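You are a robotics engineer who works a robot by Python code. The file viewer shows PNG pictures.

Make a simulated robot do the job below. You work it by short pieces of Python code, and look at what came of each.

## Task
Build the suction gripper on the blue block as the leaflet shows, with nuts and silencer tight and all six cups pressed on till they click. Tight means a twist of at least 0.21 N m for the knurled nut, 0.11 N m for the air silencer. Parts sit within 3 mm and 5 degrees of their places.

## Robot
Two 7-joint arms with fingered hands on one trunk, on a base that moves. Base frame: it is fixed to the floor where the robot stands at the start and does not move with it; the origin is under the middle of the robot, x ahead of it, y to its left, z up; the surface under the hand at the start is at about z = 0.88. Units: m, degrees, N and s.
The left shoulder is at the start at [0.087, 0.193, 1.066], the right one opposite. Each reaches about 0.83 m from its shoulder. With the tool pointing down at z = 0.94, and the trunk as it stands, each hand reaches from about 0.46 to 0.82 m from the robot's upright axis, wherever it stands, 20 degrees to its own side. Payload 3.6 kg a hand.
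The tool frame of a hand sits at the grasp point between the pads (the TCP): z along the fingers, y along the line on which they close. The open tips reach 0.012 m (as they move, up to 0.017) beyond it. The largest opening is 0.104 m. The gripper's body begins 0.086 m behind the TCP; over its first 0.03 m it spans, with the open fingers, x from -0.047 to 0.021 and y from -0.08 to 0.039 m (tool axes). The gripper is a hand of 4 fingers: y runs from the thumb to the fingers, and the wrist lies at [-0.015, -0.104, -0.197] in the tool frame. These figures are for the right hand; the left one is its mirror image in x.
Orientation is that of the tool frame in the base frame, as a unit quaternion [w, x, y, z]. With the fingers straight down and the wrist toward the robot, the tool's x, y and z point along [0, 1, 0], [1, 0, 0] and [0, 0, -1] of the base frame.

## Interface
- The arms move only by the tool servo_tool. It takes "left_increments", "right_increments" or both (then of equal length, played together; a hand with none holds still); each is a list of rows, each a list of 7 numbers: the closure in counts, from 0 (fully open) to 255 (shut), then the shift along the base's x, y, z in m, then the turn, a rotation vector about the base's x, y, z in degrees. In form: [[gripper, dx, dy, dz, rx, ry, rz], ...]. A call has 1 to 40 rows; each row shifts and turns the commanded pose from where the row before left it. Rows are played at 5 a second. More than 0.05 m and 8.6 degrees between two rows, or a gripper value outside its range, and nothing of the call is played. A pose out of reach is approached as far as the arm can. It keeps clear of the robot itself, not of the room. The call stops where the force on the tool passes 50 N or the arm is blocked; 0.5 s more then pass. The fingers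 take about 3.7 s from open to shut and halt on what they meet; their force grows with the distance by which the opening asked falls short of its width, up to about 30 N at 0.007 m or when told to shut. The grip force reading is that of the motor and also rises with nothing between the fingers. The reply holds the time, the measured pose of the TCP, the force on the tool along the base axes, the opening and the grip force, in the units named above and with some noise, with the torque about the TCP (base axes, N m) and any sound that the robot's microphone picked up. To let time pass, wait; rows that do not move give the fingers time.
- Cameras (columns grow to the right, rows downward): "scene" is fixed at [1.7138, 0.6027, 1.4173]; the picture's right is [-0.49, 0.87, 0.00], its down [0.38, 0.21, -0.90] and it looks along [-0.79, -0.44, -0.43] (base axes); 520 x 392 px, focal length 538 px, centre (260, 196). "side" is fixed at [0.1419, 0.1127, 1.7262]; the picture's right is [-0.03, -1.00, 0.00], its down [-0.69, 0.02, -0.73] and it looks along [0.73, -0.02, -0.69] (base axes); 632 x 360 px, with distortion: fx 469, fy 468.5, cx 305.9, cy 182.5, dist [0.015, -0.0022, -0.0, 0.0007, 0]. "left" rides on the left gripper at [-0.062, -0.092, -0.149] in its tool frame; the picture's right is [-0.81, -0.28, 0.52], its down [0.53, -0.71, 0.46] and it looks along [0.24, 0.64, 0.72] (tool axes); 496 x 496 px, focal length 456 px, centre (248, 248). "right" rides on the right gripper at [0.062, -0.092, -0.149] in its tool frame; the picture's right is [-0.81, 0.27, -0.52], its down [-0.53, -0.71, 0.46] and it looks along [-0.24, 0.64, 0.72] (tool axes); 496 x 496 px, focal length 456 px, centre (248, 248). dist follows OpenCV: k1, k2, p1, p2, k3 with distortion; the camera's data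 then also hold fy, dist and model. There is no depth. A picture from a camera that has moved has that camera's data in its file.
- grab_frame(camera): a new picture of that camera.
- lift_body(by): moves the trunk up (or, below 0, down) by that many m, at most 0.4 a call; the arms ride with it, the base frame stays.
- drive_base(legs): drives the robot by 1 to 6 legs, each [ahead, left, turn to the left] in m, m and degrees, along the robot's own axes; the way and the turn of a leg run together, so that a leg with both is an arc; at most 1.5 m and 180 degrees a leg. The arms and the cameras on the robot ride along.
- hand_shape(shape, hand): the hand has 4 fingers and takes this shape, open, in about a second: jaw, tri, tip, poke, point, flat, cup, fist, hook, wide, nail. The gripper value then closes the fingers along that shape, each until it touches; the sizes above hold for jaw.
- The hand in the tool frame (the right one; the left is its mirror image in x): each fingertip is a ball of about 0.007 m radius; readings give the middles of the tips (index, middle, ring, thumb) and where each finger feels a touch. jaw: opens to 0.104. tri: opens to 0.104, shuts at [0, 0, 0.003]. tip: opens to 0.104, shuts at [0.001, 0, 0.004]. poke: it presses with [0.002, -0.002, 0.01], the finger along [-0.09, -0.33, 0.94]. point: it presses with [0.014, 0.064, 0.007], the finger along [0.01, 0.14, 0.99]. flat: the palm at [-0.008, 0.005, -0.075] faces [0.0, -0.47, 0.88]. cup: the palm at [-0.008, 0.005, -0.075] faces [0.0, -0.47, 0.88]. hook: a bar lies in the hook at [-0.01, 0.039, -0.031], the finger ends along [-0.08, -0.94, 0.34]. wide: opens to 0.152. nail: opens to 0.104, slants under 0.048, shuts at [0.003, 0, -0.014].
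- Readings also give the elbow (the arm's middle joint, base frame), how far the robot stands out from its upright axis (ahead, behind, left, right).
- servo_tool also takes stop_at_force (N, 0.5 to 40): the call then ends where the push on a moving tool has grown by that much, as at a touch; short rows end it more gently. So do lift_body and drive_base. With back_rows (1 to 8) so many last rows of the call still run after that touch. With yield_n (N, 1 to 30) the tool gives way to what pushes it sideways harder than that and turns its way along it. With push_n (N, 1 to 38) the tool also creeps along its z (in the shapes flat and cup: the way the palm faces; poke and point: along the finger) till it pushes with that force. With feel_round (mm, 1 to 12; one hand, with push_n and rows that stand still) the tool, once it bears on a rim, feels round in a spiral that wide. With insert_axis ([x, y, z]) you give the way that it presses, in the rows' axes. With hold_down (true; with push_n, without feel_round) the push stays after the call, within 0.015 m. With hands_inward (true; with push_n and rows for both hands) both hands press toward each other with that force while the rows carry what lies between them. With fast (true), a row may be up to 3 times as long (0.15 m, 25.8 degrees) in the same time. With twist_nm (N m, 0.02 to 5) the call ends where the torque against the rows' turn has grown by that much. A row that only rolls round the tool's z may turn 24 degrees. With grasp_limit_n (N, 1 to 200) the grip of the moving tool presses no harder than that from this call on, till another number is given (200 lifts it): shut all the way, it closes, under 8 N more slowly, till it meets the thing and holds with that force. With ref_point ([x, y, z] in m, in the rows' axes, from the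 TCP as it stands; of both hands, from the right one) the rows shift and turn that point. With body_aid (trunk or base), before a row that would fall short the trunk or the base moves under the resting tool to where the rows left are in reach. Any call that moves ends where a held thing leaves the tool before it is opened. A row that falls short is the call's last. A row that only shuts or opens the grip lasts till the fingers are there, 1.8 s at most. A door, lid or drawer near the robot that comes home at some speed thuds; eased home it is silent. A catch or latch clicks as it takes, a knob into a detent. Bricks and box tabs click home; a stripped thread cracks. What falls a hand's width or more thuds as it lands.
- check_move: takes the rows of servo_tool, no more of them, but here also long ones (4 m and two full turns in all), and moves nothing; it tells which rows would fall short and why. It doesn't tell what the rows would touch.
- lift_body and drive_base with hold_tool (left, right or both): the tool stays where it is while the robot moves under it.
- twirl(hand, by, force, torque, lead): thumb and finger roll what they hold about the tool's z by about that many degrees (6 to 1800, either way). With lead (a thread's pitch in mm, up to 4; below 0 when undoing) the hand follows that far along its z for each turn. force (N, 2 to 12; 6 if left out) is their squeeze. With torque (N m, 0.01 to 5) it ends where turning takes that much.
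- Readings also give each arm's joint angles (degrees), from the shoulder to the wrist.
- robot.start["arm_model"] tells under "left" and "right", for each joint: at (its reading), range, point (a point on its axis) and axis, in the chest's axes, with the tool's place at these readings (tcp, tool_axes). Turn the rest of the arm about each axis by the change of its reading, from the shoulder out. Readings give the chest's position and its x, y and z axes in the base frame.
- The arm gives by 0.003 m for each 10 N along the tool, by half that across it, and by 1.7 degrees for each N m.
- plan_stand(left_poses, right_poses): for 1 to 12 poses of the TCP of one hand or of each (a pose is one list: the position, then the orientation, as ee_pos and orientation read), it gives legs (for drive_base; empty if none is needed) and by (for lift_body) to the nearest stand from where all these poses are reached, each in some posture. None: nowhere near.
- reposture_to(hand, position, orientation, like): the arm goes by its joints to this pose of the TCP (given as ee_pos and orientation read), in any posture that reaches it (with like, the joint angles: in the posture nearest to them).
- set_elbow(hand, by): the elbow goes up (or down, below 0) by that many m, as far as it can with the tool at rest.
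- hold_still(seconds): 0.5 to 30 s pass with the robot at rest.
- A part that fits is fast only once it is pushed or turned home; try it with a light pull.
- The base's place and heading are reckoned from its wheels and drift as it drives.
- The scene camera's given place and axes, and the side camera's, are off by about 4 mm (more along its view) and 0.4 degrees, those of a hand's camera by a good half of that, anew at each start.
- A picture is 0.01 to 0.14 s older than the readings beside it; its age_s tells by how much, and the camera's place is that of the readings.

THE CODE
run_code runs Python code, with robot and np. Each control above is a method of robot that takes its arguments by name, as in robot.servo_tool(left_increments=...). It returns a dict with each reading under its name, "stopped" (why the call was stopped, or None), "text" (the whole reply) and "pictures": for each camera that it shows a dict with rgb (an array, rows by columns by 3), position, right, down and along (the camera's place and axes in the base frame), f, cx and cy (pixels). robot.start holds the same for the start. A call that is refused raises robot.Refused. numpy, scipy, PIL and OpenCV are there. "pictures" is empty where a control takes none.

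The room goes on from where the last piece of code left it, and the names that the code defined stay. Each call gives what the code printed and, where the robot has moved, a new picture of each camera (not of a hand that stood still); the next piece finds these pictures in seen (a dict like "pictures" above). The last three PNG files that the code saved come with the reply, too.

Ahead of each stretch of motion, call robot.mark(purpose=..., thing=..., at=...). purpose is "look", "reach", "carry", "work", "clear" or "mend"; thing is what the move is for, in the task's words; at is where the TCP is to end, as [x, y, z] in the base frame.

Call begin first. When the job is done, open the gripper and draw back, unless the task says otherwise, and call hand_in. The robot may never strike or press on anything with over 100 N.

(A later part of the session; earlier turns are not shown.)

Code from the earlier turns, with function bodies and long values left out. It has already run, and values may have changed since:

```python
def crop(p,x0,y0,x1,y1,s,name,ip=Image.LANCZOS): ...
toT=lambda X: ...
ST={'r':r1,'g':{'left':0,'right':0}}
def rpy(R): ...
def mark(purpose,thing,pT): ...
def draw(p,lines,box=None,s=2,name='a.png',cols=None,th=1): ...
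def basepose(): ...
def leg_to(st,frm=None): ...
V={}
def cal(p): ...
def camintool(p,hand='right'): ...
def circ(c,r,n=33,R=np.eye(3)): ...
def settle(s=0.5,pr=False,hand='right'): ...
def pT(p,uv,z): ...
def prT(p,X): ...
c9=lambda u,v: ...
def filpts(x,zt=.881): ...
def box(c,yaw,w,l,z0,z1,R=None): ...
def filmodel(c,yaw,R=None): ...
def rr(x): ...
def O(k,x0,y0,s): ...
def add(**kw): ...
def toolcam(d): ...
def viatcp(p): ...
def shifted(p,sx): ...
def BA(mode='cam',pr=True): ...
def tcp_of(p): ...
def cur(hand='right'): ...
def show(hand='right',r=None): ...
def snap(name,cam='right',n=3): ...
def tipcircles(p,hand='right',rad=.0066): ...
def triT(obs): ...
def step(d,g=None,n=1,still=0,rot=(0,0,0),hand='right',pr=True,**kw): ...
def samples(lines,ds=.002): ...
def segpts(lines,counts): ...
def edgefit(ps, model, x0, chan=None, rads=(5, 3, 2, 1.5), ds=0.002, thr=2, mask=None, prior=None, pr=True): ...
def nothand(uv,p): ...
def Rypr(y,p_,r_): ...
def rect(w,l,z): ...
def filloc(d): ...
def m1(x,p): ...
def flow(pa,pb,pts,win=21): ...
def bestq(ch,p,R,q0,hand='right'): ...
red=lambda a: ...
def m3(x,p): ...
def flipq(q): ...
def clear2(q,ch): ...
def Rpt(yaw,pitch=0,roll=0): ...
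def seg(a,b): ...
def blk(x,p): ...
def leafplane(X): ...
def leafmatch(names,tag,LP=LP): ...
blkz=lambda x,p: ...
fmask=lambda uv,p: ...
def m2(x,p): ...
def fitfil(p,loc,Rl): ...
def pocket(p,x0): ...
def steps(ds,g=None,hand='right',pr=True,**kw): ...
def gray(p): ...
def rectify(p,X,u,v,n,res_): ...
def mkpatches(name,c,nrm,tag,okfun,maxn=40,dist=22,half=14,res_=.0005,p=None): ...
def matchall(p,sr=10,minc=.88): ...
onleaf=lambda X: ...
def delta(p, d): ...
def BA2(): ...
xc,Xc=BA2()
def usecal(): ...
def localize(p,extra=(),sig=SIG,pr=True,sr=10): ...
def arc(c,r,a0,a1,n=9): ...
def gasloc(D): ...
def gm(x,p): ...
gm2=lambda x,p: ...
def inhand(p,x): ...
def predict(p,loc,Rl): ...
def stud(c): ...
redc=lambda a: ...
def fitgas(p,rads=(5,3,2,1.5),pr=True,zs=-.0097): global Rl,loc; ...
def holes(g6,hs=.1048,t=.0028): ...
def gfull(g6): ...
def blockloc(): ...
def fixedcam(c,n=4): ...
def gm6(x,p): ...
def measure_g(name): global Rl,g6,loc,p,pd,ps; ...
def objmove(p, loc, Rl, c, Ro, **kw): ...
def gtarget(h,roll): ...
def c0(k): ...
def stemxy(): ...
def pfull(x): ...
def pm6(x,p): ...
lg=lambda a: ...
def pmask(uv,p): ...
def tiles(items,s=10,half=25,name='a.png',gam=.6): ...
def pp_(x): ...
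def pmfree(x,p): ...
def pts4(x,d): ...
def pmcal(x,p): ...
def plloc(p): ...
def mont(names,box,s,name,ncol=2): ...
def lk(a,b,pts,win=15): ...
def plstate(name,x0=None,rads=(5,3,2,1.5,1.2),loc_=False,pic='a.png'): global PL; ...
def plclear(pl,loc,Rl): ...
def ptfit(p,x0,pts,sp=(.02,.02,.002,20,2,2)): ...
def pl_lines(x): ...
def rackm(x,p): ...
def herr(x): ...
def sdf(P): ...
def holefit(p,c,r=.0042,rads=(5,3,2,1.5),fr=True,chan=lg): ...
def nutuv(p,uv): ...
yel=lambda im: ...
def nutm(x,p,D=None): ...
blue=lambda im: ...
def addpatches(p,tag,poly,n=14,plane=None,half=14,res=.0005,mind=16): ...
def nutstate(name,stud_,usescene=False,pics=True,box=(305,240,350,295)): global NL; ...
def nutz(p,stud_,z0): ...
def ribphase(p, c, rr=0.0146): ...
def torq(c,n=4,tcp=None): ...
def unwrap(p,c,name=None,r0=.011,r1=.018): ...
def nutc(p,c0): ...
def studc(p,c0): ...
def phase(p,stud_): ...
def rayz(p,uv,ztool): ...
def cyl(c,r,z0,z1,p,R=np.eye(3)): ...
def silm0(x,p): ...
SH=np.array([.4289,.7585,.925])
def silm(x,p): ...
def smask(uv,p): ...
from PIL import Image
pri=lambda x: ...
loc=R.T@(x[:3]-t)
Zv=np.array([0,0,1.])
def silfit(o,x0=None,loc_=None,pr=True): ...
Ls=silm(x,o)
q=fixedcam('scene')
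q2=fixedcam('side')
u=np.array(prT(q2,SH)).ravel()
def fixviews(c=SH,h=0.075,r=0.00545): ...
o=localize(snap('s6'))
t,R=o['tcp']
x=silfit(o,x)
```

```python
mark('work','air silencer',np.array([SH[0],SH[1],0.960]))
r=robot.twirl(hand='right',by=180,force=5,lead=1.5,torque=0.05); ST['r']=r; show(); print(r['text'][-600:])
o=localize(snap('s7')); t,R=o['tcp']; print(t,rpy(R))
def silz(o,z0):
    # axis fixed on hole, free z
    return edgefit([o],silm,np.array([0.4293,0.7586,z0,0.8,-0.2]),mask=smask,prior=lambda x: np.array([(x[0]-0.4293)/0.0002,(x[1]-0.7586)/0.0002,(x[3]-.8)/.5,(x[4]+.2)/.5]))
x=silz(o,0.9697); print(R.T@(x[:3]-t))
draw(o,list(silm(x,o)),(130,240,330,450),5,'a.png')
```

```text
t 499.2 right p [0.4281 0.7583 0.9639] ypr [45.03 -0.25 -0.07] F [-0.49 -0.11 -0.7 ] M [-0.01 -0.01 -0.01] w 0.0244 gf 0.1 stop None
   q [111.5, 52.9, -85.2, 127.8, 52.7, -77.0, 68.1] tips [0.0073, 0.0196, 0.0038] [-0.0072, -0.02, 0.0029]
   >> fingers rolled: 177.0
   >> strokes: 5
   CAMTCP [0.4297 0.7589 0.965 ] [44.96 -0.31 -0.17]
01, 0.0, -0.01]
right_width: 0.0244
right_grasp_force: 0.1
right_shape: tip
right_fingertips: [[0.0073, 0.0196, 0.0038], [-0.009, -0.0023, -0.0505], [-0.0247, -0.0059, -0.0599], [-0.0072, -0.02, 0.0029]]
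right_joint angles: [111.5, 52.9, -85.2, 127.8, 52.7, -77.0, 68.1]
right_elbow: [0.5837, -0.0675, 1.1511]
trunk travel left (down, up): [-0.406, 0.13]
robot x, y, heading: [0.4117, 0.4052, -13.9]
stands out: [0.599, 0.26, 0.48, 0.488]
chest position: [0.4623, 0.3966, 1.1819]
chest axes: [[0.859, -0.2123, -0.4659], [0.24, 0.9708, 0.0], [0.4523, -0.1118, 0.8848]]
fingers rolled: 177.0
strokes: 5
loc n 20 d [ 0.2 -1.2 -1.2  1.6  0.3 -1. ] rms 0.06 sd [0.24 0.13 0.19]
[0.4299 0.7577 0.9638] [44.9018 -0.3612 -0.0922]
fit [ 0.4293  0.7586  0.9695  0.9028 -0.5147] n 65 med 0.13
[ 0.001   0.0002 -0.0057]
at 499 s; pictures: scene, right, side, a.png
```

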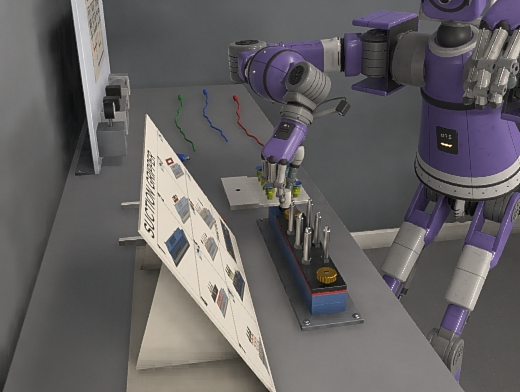

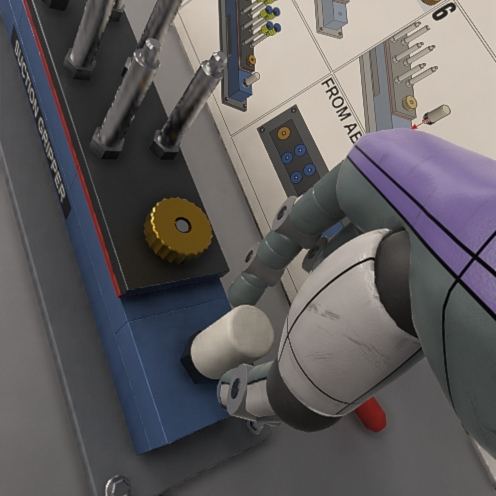

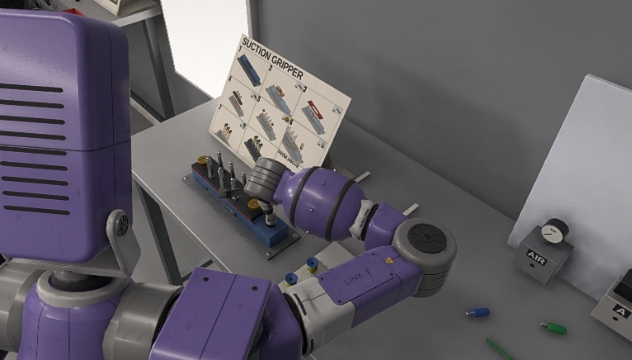

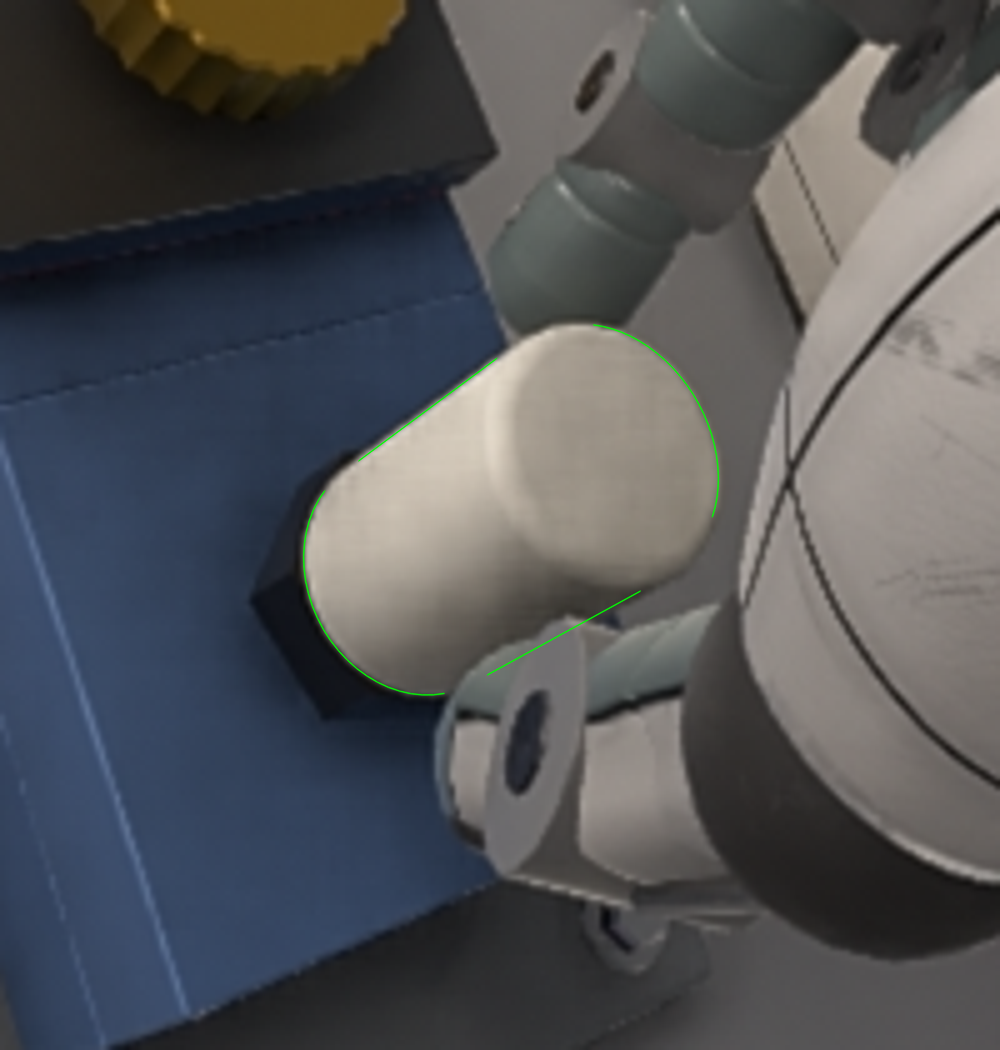

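```python
r=robot.twirl(hand='right',by=540,force=5,lead=1.7,torque=0.05); ST['r']=r; show()
o=localize(snap('s8')); t,R=o['tcp']; print(t,rpy(R))
x=silz(o,t[2]+0.0057); print(R.T@(x[:3]-t))
draw(o,list(silm(x,o)),(130,240,330,450),5,'a.png')
```

```text
t 529.5 right p [0.4294 0.7581 0.9631] ypr [45.03 -0.25 -0.07] F [-0.25 -0.64 -0.05] M [0.01 0.02 0.  ] w 0.0193 gf 0.1 stop None
   q [111.2, 52.9, -85.3, 127.7, 52.3, -76.8, 68.2] tips [0.0068, 0.0195, 0.0046] [-0.0061, -0.0194, 0.004]
   >> fingers rolled: 543.0
   >> strokes: 14
   CAMTCP [0.4299 0.7563 0.9613] [44.75 -0.17 -0.22]
loc n 19 d [-0.4  1.9  0.4  2.9 -0.1  0.4] rms 0.05 sd [0.22 0.13 0.19]
[0.4295 0.7582 0.9618] [44.7734 -0.2885 -0.1056]
fit [ 0.4293  0.759   0.9659  1.3028 -0.7291] n 64 med 0.12
[ 0.0007  0.0005 -0.0042]
at 530 s; pictures: scene, side, a.png
```

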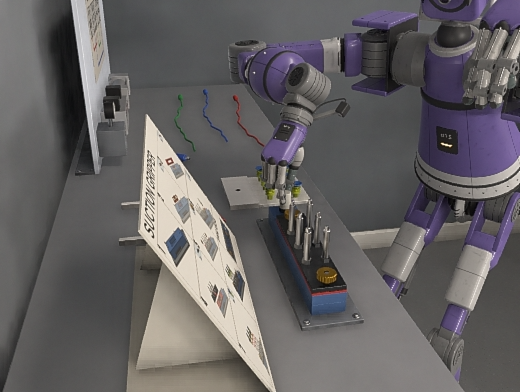

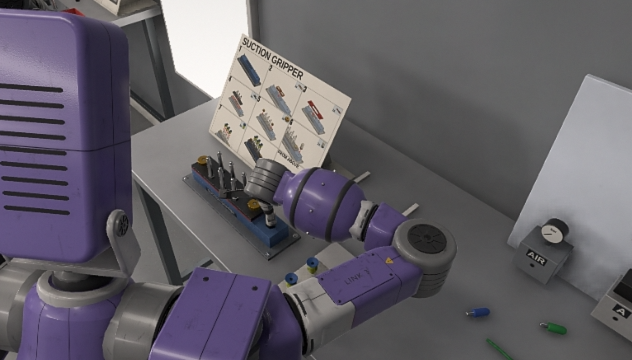

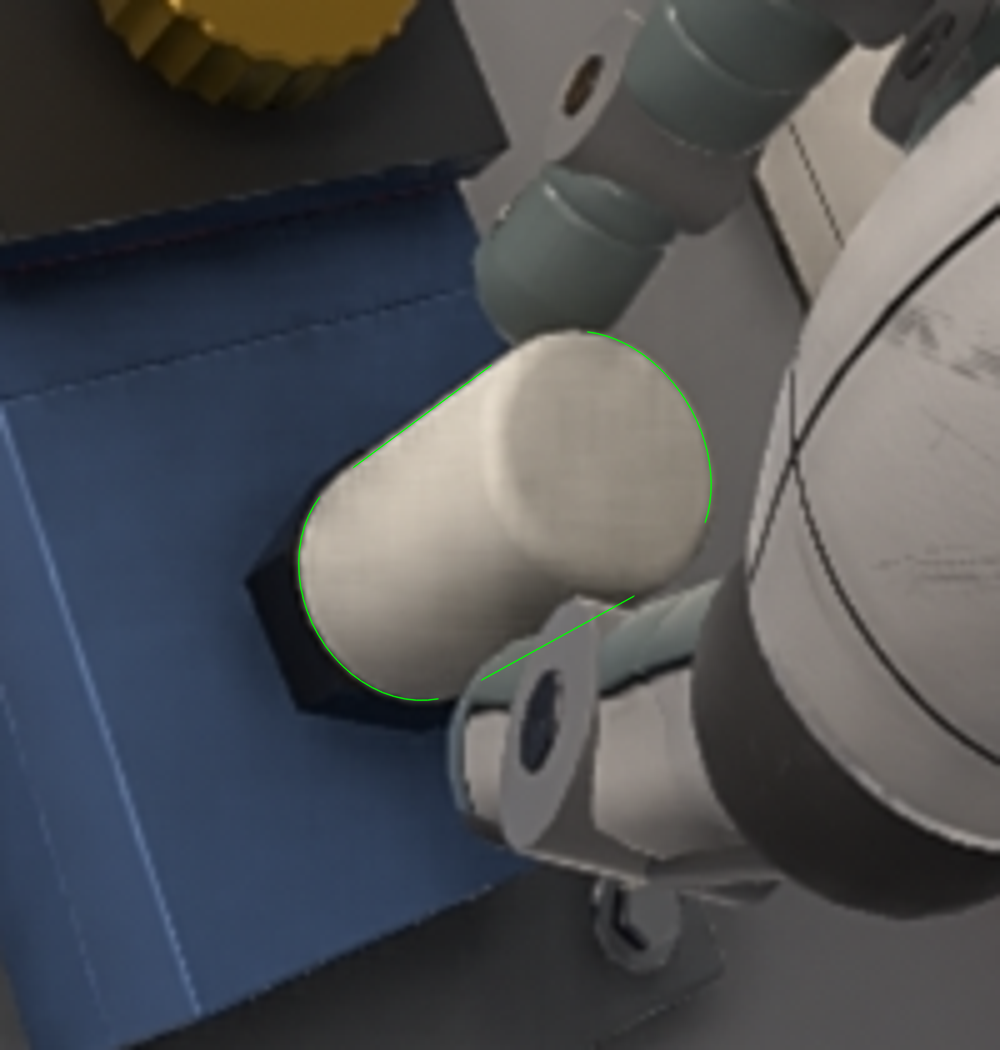

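```python
r=robot.twirl(hand='right',by=300,force=7,lead=2,torque=0.05); ST['r']=r; show()
o=localize(snap('s9')); t,R=o['tcp']; print(t,rpy(R))
x=silz(o,t[2]+0.0042); print(R.T@(x[:3]-t))
draw(o,list(silm(x,o)),(130,240,330,450),5,'a.png')
```

```text
t 534.9 right p [0.4292 0.7581 0.9629] ypr [45.03 -0.25 -0.07] F [-0.25 -0.41 -0.03] M [ 0.02 -0.03  0.05] w 0.0274 gf 0.0 stop the twist at the wrist rose to the torque asked for
   q [111.1, 52.9, -85.3, 127.7, 52.2, -76.8, 68.2] tips [-0.0001, 0.0211, 0.0036] [0.0, -0.0206, 0.0015]
   >> fingers rolled: 35.0
   >> strokes: 1
   >> stopped: the twist at the wrist rose to the torque asked for
   CAMTCP [0.4296 0.7562 0.9611] [44.75 -0.17 -0.22]
loc n 19 d [-0.3  1.9  0.4  2.8 -0.2  0.7] rms 0.06 sd [0.23 0.13 0.2 ]
[0.4293 0.7581 0.9615] [44.7916 -0.2994 -0.1152]
fit [ 0.4293  0.759   0.9659  1.0594 -0.31  ] n 55 med 0.12
[ 0.0006  0.0006 -0.0044]
at 535 s; pictures: scene, right, side, a.png
```

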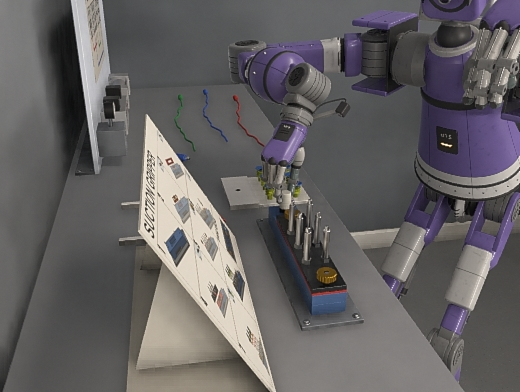

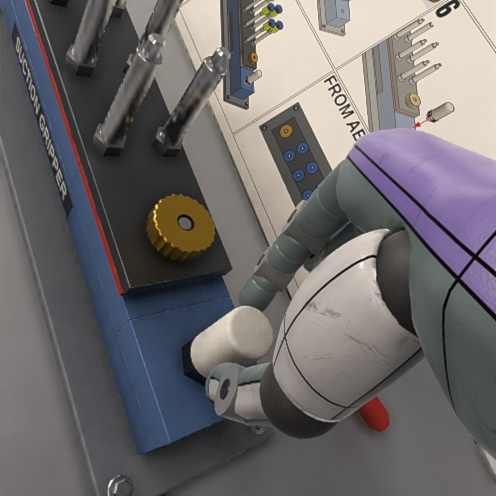

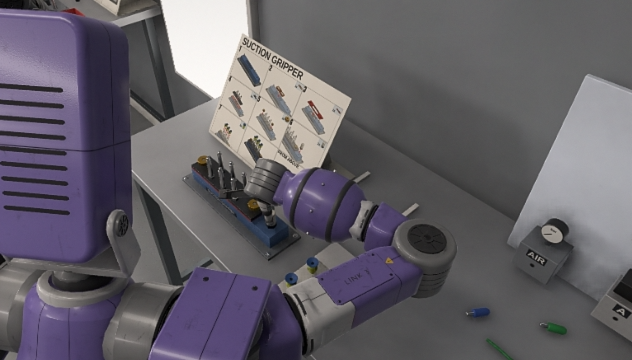

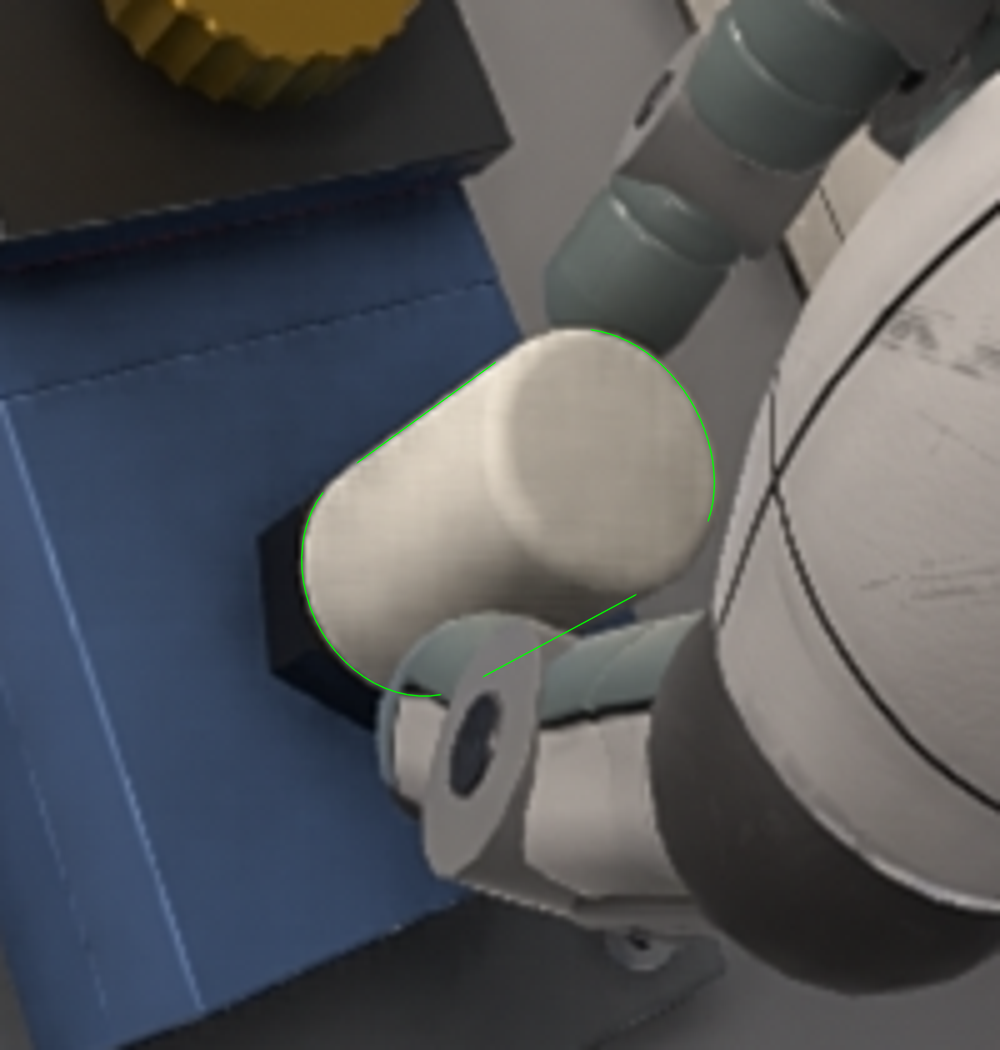

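```python
SC=np.array([0.4291,0.7587,0.958])
torq(SC,4,t)
steps([[0,0,0]],255,grasp_limit_n=18)
settle(0.5,True)
torq(SC,4,t)
o=localize(snap('s10')); t,R=o['tcp']; print(t,rpy(R))
draw(o,list(tipcircles(o)),(130,240,330,450),5,'a.png')
```

```text
535.4 [-0.05 -0.19 -0.13] [ 0.   -0.03  0.01] 0.01 None
535.9 [-0.24  0.17  0.08] [-0.01 -0.02  0.  ] -0.0 None
536.4 [-0.12  0.26 -0.75] [0.03 0.03 0.03] 0.03 None
536.9 [ 0.    0.18 -0.11] [ 0.    0.   -0.01] -0.01 None
mean 0.007
t 538.2 right p [0.4286 0.7575 0.9621] ypr [45.03 -0.17 -0.16] F [-0.47 -0.47  0.27] M [-0.03 -0.02  0.  ] w 0.0186 gf 17.9 stop None
   q [111.1, 52.9, -85.3, 127.8, 52.2, -76.8, 68.3] tips [0.0001, 0.0153, 0.0024] [-0.0004, -0.0163, 0.0029]
   >> right_touch: [[0.0008, 0.0108, 0.0033], -, -, [0.0002, -0.011, 0.0037]]
   >> right joints allow a turn about the tool's z of: [110.0, -220.0]
   CAMTCP [0.4292 0.7578 0.9617] [44.85 -0.29 -0.18]
t 538.7 right p [0.4287 0.7576 0.9621] ypr [45.03 -0.17 -0.16] F [-0.97 -1.2   0.03] M [-0.01 -0.01  0.  ] w 0.0185 gf 18.1 stop None
   q [111.1, 52.9, -85.3, 127.8, 52.3, -76.8, 68.3] tips [0.0001, 0.0153, 0.0024] [-0.0004, -0.0163, 0.0029]
   >> right_touch: [[0.0016, 0.0105, 0.0031], -, -, [0.0003, -0.0116, 0.0036]]
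   CAMTCP [0.4293 0.7578 0.9617] [44.84 -0.29 -0.18]
539.2 [-1.16 -1.61  0.25] [-0.02  0.05 -0.04] -0.041 [[0.001, 0.0113, 0.0034], None, None, [-0.0001, -0.0107, 0.0027]]
539.8 [-0.85 -1.21  0.78] [ 0.01  0.01 -0.02] -0.021 [[0.0008, 0.0117, 0.0029], None, None, [-0.0001, -0.0106, 0.0033]]
540.3 [-0.93 -1.35 -0.29] [-0.03 -0.   -0.04] -0.041 [[0.0009, 0.0109, 0.0031], None, None, [-0.0002, -0.0112, 0.0027]]
540.8 [-1.17 -1.44 -0.13] [ 0.01  0.01 -0.04] -0.041 [[0.0018, 0.0109, 0.0026], None, None, [0.0005, -0.011, 0.0027]]
mean -0.036
loc n 19 d [ 0.1 -0.2 -0.7  1.2  0.1 -0.3] rms 0.05 sd [0.22 0.13 0.19]
[0.4294 0.7576 0.961 ] [44.8203 -0.3358 -0.1203]
at 541 s; pictures: scene, right, side, a.png
```

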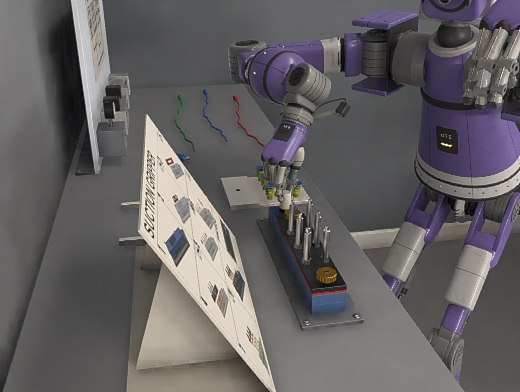

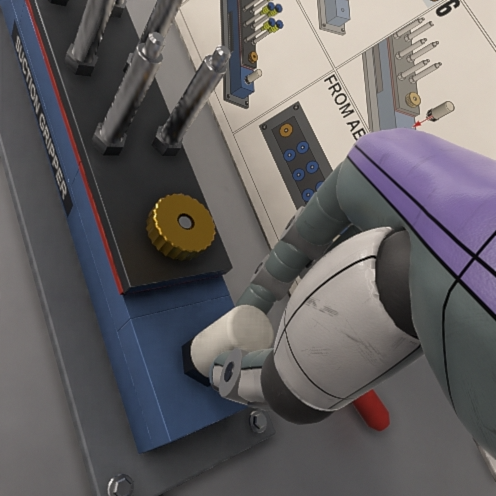

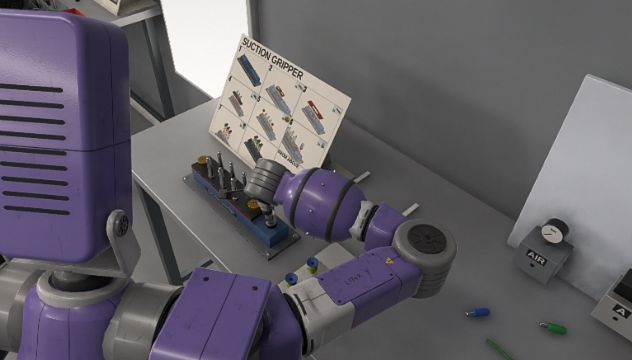

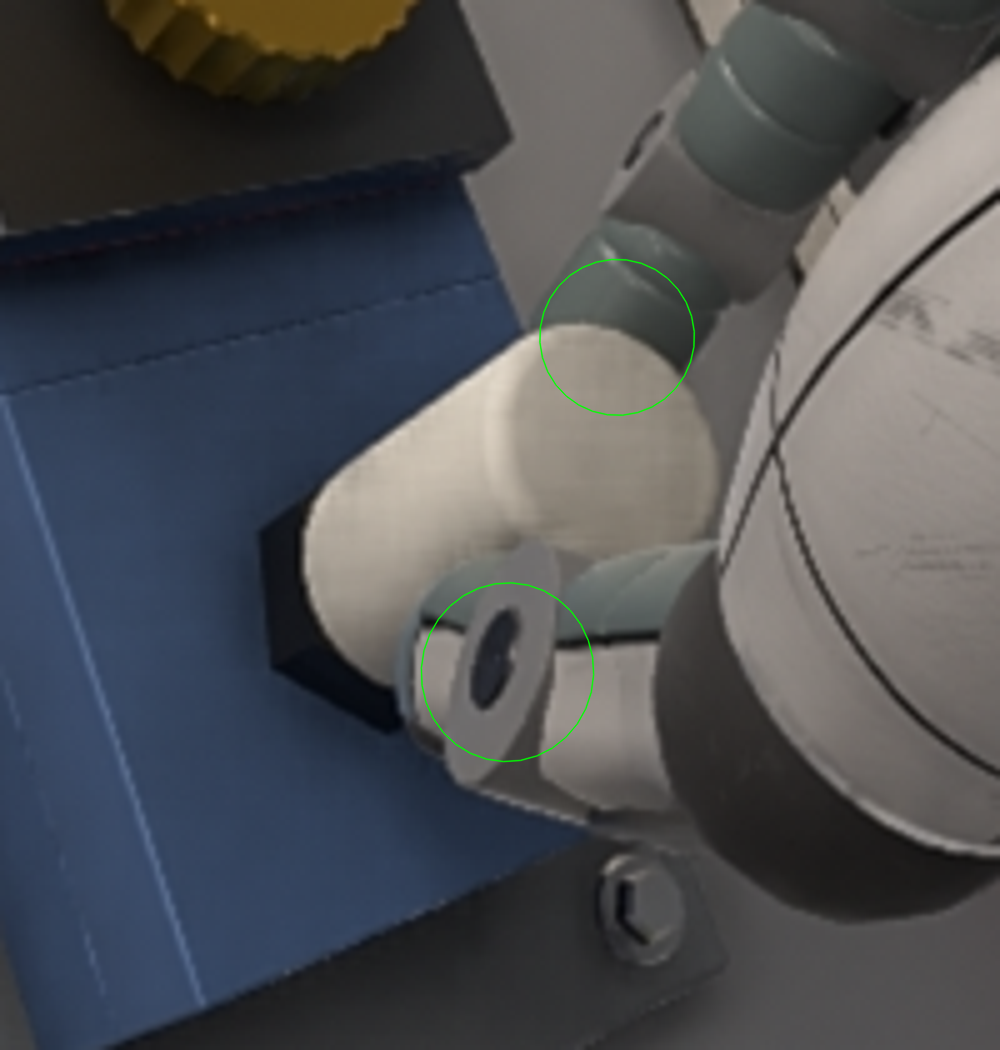

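```python
steps([[0,0,0,0,0,-2]]*8,255,twist_nm=0.17)
torq(SC,4,t)
o=localize(snap('s11')); t,R=o['tcp']; print(t,rpy(R))
draw(o,list(tipcircles(o)),(130,240,330,450),5,'a.png')
```

```text
t 543.2 right p [0.4293 0.7591 0.9611] ypr [29.21 -0.13  0.19] F [-2.96 -0.21 -0.2 ] M [0.02 0.05 0.1 ] w 0.0179 gf 18.1 stop None
   q [110.4, 47.7, -84.7, 127.7, 49.0, -89.5, 84.9] tips [0.0009, 0.0145, 0.0024] [-0.0021, -0.0157, 0.0034]
   >> right_touch: [[0.0005, 0.0095, 0.003], -, -, [-0.0023, -0.0112, 0.0031]]
   >> right joints allow a turn about the tool's z of: [90.0, -240.0]
   CAMTCP [0.4285 0.7565 0.9605] [29.18 -0.07  0.2 ]
543.7 [-2.44 -0.53 -0.09] [-0.02  0.01  0.14] 0.137 [[0.0011, 0.0106, 0.0028], None, None, [-0.0011, -0.0108, 0.0029]]
544.2 [-2.2  -0.27 -0.33] [-0.02  0.04  0.16] 0.158 [[-0.0003, 0.0099, 0.0026], None, None, [-0.0002, -0.0105, 0.0021]]
544.7 [-2.33 -0.64 -0.12] [-0.03  0.06  0.17] 0.167 [[0.0008, 0.0102, 0.0041], None, None, [-0.0009, -0.0108, 0.003]]
545.2 [-1.89 -0.62 -0.28] [-0.02  0.07  0.16] 0.158 [[0.0004, 0.011, 0.0032], None, None, [-0.0005, -0.0114, 0.0026]]
mean 0.155
loc n 10 d [ 0.6  2.1  0.8  1.5 -0.7 -1.3] rms 0.11 sd [0.25 0.17 0.22]
[0.4294 0.7583 0.9613] [29.1391 -0.1122  0.2163]
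at 545 s; pictures: scene, right, side, a.png
```

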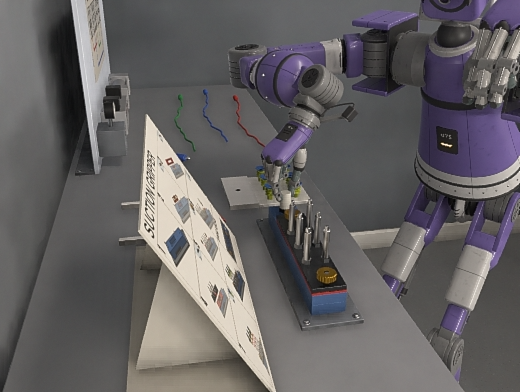

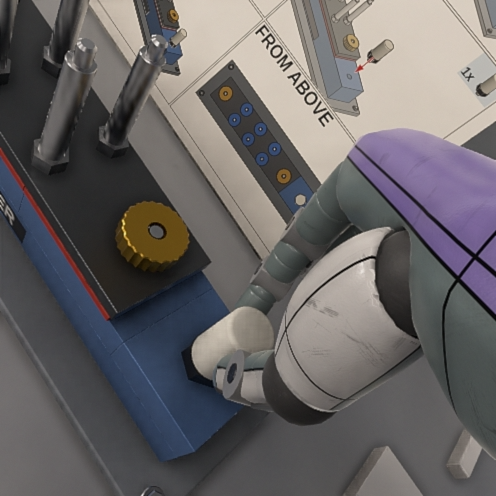

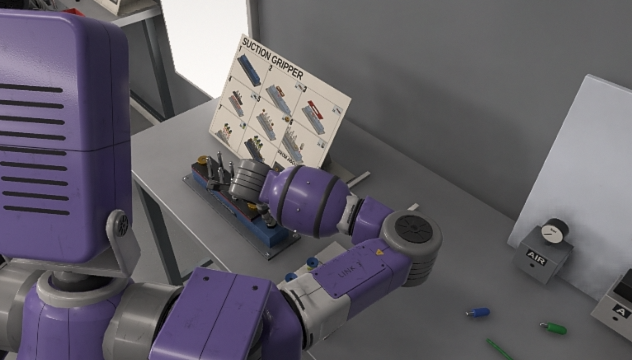

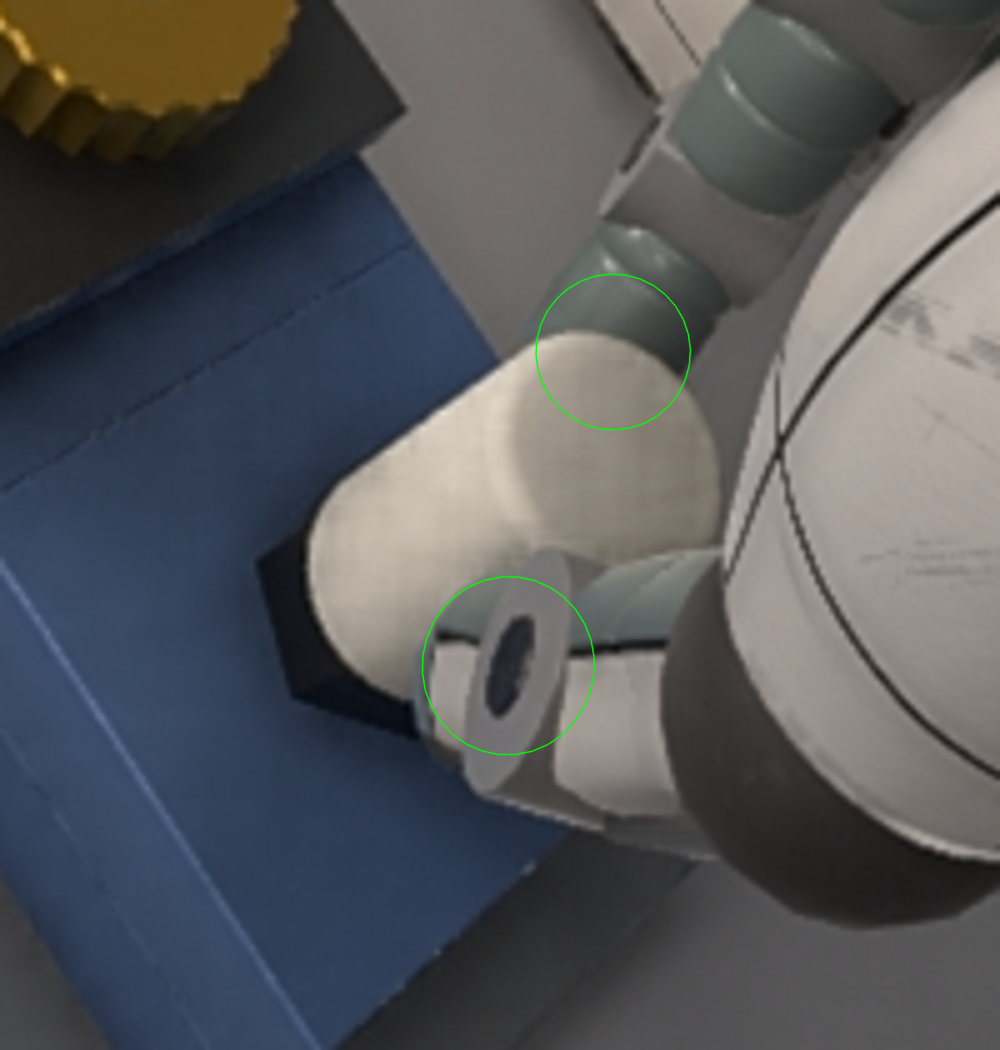

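```python
torq(SC,6,t)
print(sorted(V.keys()))
print({k:v for k,v in Xc.items() if 'cup' in k})
crop(V['s1'],0,190,130,430,6,'a.png')
q=fixedcam('scene',12)
crop(q,250,160,310,205,16,'b.png')
```

```text
545.7 [-1.93 -1.44 -0.42] [-0.01  0.03  0.17] 0.169 [[0.0001, 0.0095, 0.0032], None, None, [0.0001, -0.0106, 0.003]]
546.2 [-1.52 -1.42 -0.12] [-0.02  0.04  0.17] 0.169 [[-0.0001, 0.0095, 0.0029], None, None, [0.0, -0.0115, 0.0034]]
546.7 [-0.69 -1.85  0.2 ] [-0.02  0.05  0.19] 0.189 [[-0.0001, 0.0101, 0.0031], None, None, [0.0005, -0.0113, 0.0039]]
547.2 [-0.94 -2.02  0.11] [-0.04  0.03  0.14] 0.139 [[-0.0007, 0.0097, 0.004], None, None, [-0.0003, -0.0112, 0.0029]]
547.8 [-0.95 -2.14 -0.09] [0.01 0.   0.18] 0.179 [[-0.0004, 0.0096, 0.003], None, None, [-0.0001, -0.0118, 0.0028]]
548.3 [-0.9  -2.44  0.37] [-0.01  0.03  0.17] 0.169 [[-0.0004, 0.01, 0.0029], None, None, [-0.0004, -0.0113, 0.0036]]
mean 0.169
['f1', 'f2', 'f3', 'f4', 'f5', 'f6', 'f7', 'f8', 'f9', 'g1', 'g2', 'g3', 'g4', 'g5', 'g6', 'h1', 'h2', 'h3', 'h4', 'h5', 'h6', 'h7', 'h8', 'k1', 'k10', 'k11', 'k12', 'k13', 'k2', 'k3', 'k4', 'k5', 'k6', 'k7', 'k8', 'k9', 'm1', 'm10', 'm11', 'm12', 'm13', 'm14', 'm15', 'm16', 'm17', 'm18', 'm19', 'm2', 'm20', 'm3', 'm4', 'm5', 'm6', 'm7', 'm8', 'm9', 'n1', 'n10', 'n11', 'n12', 'n13', 'n14', 'n15', 'n16', 'n17', 'n18', 'n19', 'n2', 'n3', 'n4', 'n5', 'n6', 'n7', 'n8', 'n9', 'p1', 'p10', 'p11', 'p12', 'p2', 'p3', 'p4', 'p5', 'p6', 'p7', 'p8', 'p9', 'pl10', 'pl11', 'pl12', 'pl13', 'pl14', 'pl15', 'pl16', 'pl17', 'pl18', 'pl19', 'pl20', 'pl21', 'pl22', 'pl23', 'pl24', 'pl25', 'pl26', 'pl27', 'pl28', 'pl29', 'pl30', 'pl31', 'pl32', 'pl33', 'pl34', 'pl35', 'pl36', 'pl37', 'pl38', 'pl39', 'r0', 's0', 's1', 's10', 's11', 's2', 's3', 's4', 's5', 's6', 's7', 's8', 's9']
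{'cupa': array([0.4286, 0.6214, 0.9199]), 'cupb': array([0.369 , 0.6212, 0.9197]), 'cupc': array([0.429 , 0.57  , 0.9199]), 'cupd': array([0.369 , 0.5702, 0.92  ]), 'cupe': array([0.429 , 0.518 , 0.9197]), 'cupf': array([0.3691, 0.518 , 0.9204])}
at 548 s; pictures: scene, side, a.png, b.png
```

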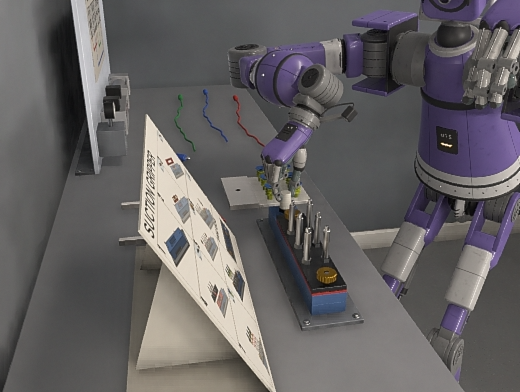

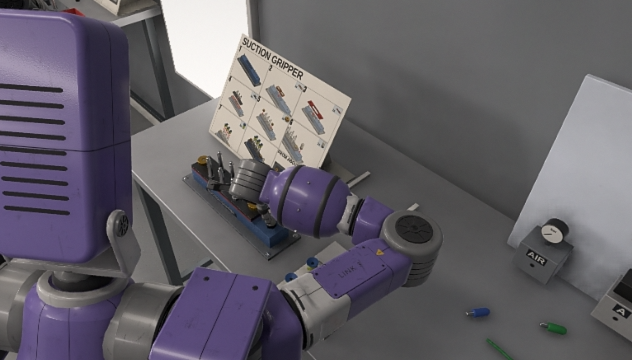

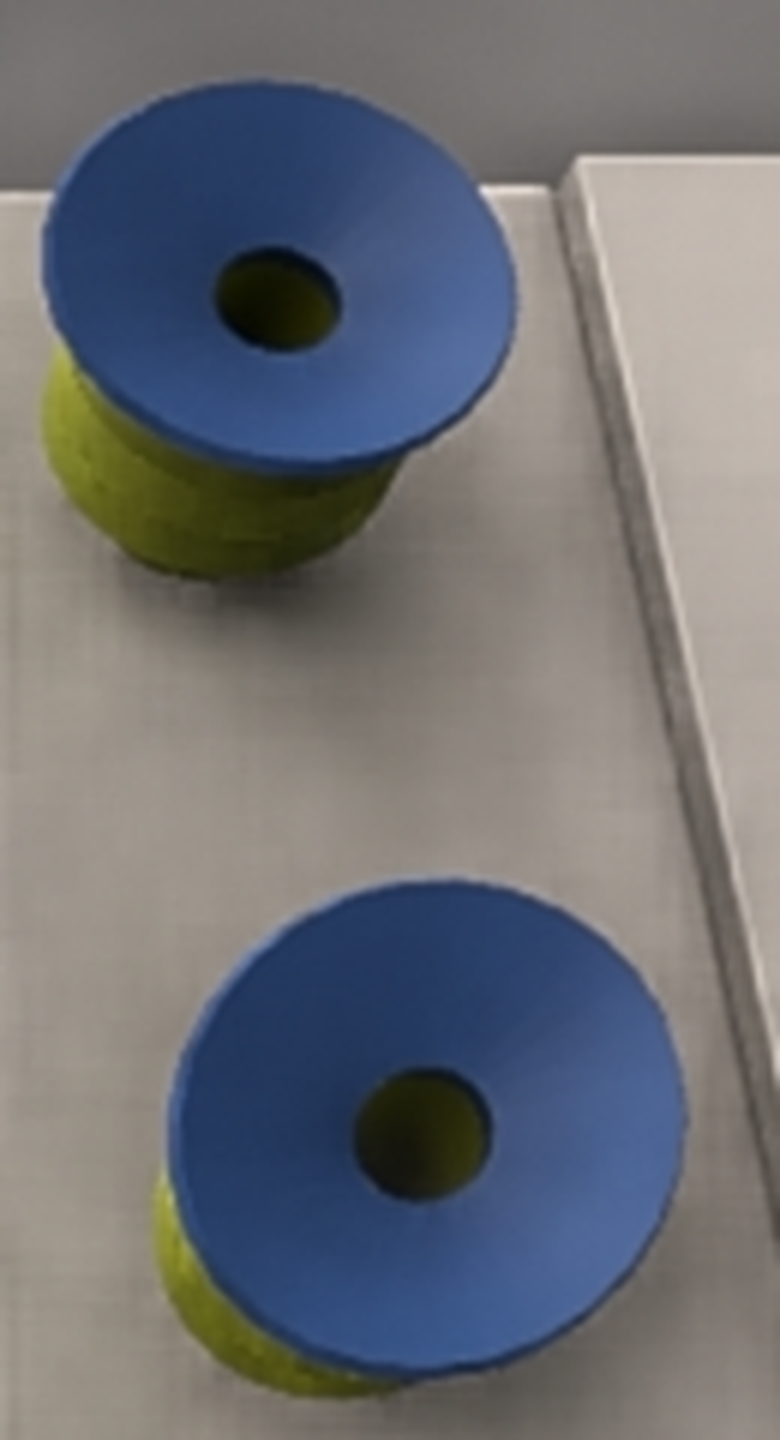

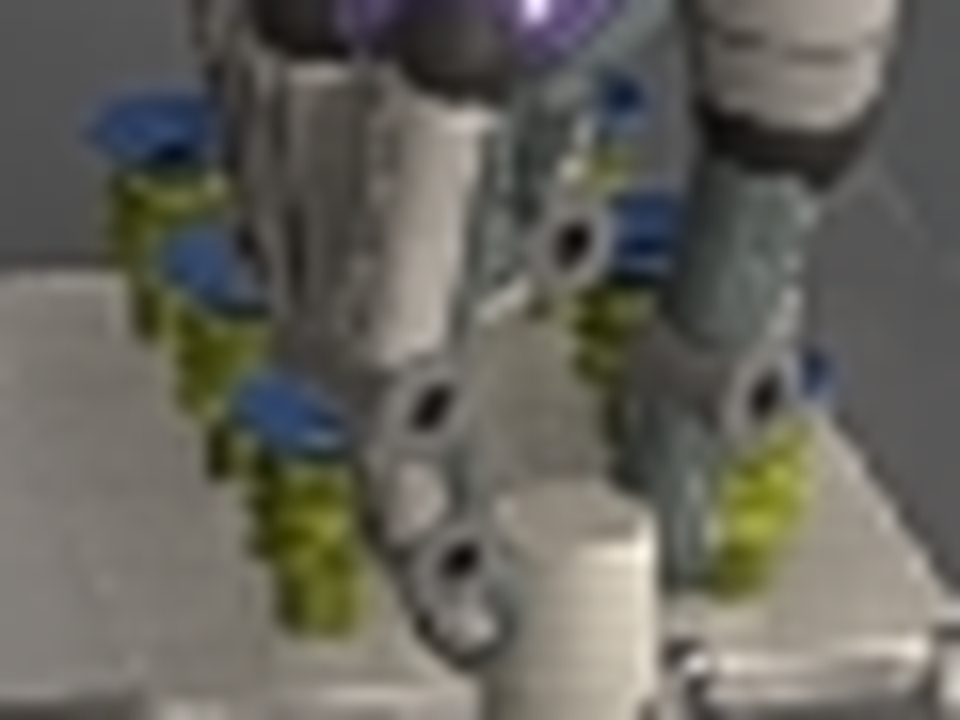

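```python
mark('clear','air silencer',np.array([0.429,0.752,1.005]))
steps([[0,0,0]],160,pr=False)
torq(SC,3,t)
steps([[0,0,0.005],[0,0,0.01],[0,0,0.012,0,0,2],[0,-0.003,0.01,0,0,4],[0,-0.004,0.007,0,0,3]],160)
o=localize(snap('s12')); t,R=o['tcp']; print(t,rpy(R))
x=silz(o,0.9659)
draw(o,list(silm(x,o)),(130,240,330,450),5,'a.png')
```

```text
550.5 [-0.23  0.05  0.11] [ 0.02 -0.02 -0.01] -0.01 None
551.0 [-0.16  0.18 -0.27] [0.01 0.02 0.03] 0.03 None
551.5 [ 0.04 -0.1  -0.54] [ 0.03 -0.01 -0.04] -0.04 None
mean -0.007
t 552.8 right p [0.4296 0.7516 1.0075] ypr [38.04 -0.48  0.05] F [ 0.79 -0.16 -0.6 ] M [ 0.01 -0.01  0.03] w 0.0376 gf 0.1 stop None
   q [115.4, 51.9, -81.1, 129.0, 57.4, -85.7, 73.6] tips [0.0001, 0.026, 0.0037] [-0.0005, -0.0268, 0.0029]
   >> right joints allow a turn about the tool's z of: [130.0, -230.0]
   CAMTCP [0.4294 0.7496 1.0071] [37.98 -0.36 -0.01]
loc n 23 d [ 0.6  1.3 -1.1  1.9 -0.7 -3.4] rms 0.09 sd [0.29 0.16 0.22]
[0.43   0.7509 1.006 ] [37.7887 -0.4588  0.0503]
fit [ 0.4293  0.7586  0.9663  1.3801 -0.3398] n 76 med 0.15
at 553 s; pictures: scene, right, side, a.png
```

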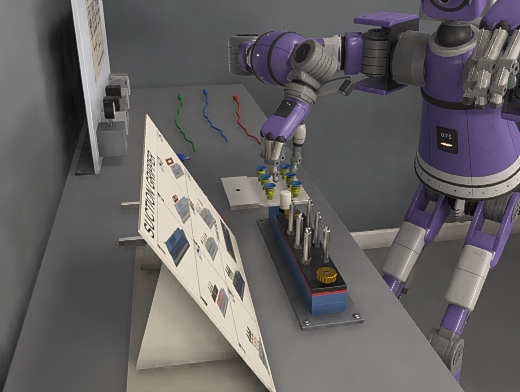

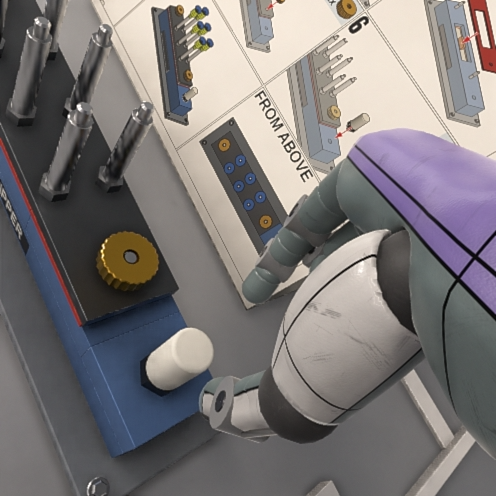

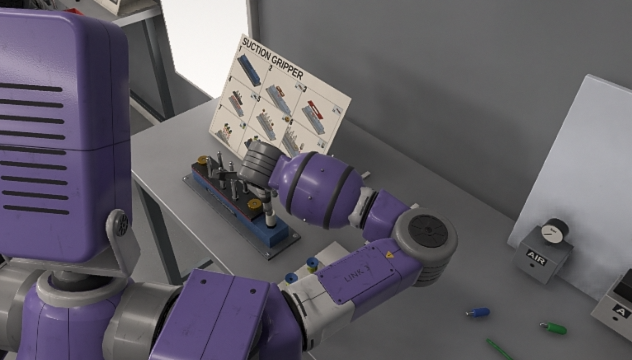

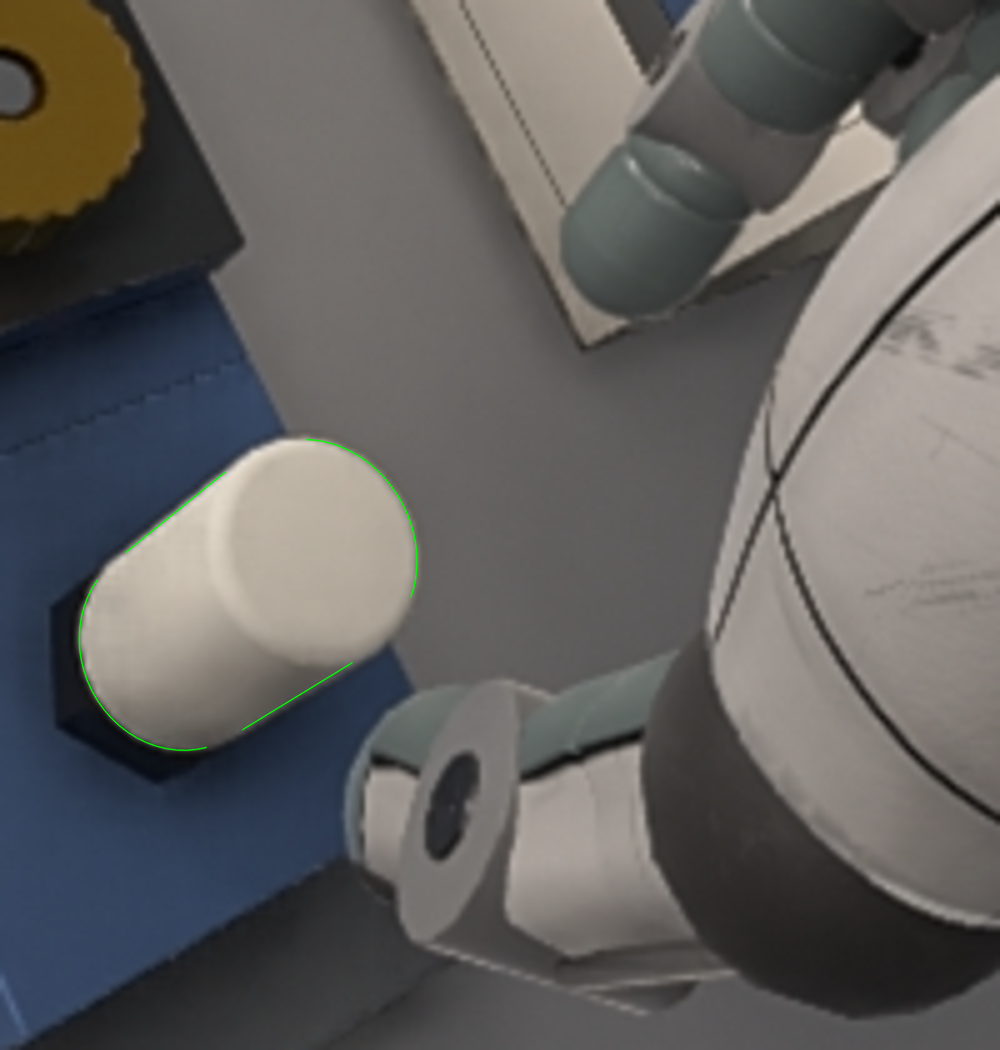

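```python
res=[]
for k,p in V.items():
    for cn in 'abcdef':
        c=Xc['cup'+cn]-Zv*0.016
        try:
            u=np.array(prT(p,c)).ravel()
        except Exception as e: continue
        pos=toT(np.array(p['position'])) if 'position' in p else None
        d=c-pos; al=np.dot(toT(np.array(p['position'])+np.array(p['along']))-pos,d)
        if al>0 and 15<u[0]<300 and 15<u[1]<480 or (al>0 and 15<u[1]<120 and 15<u[0]<480):
            res.append((round(float(np.degrees(np.arcsin(-d[2]/np.linalg.norm(d))))),round(float(np.linalg.norm(d)),3),k,cn,u.round(0)))
res.sort(key=lambda r:r[0])
for r in res[:25]: print(r)
```

```text
(30, 0.321, 'pl19', 'a', array([195.,  23.]))
(31, 0.334, 'p7', 'a', array([167.,  17.]))
(31, 0.333, 'p8', 'a', array([166.,  16.]))
(31, 0.265, 'pl13', 'c', array([174.,  20.]))
(31, 0.265, 'pl14', 'c', array([169.,  21.]))
(31, 0.265, 'pl15', 'c', array([169.,  21.]))
(32, 0.274, 'pl12', 'c', array([167.,  37.]))
(32, 0.269, 'pl16', 'c', array([165.,  29.]))
(32, 0.27, 'pl17', 'c', array([165.,  31.]))
(32, 0.27, 'pl18', 'c', array([165.,  31.]))
(33, 0.342, 'p9', 'a', array([158.,  33.]))
(33, 0.342, 'p10', 'a', array([157.,  33.]))
(33, 0.342, 'p11', 'a', array([159.,  34.]))
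(33, 0.342, 'p12', 'a', array([159.,  34.]))
(33, 0.342, 'r0', 'a', array([159.,  34.]))
(34, 0.39, 'pl21', 'a', array([109.,  21.]))
(35, 0.349, 'p1', 'a', array([134.,  42.]))
(35, 0.367, 'pl11', 'b', array([94., 28.]))
(35, 0.279, 'pl19', 'c', array([150.,  48.]))
(36, 0.23, 'p2', 'e', array([93., 33.]))
(36, 0.292, 'p6', 'c', array([121.,  44.]))
(36, 0.292, 'p7', 'c', array([127.,  48.]))
(36, 0.292, 'p8', 'c', array([126.,  47.]))
(37, 0.231, 'p3', 'e', array([92., 33.]))
(37, 0.357, 'pl10', 'a', array([145.,  63.]))
at 553 s; pictures: none, as the robot has not moved
```

```python
def cropim(p,u,hw,s):
    a=np.pad(p['rgb'],((80,80),(80,80),(0,0)),mode='constant'); x,y=int(round(u[0]))+80,int(round(u[1]))+80
    a=a[y-hw:y+hw,x-hw:x+hw]; a=255*(np.clip(a,0,255)/255.)**0.8
    return Image.fromarray(a.astype('uint8')).resize((2*hw*s,2*hw*s),Image.BICUBIC)
sel=[('pl12','c'),('pl17','c'),('p2','e'),('pl17','e'),('p7','c'),('r0','a')]
im=Image.new('RGB',(3*504,2*504))
for i,(k,cn) in enumerate(sel):
    u=np.array(prT(V[k],Xc['cup'+cn]-Zv*0.016)).ravel()
    im.paste(cropim(V[k],u,42,6),((i%3)*504,(i//3)*504))
im.save('a.png')
crop(V['s12'],145,0,225,130,8,'b.png')
```

```text
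at 553 s; pictures: a.png, b.png
```

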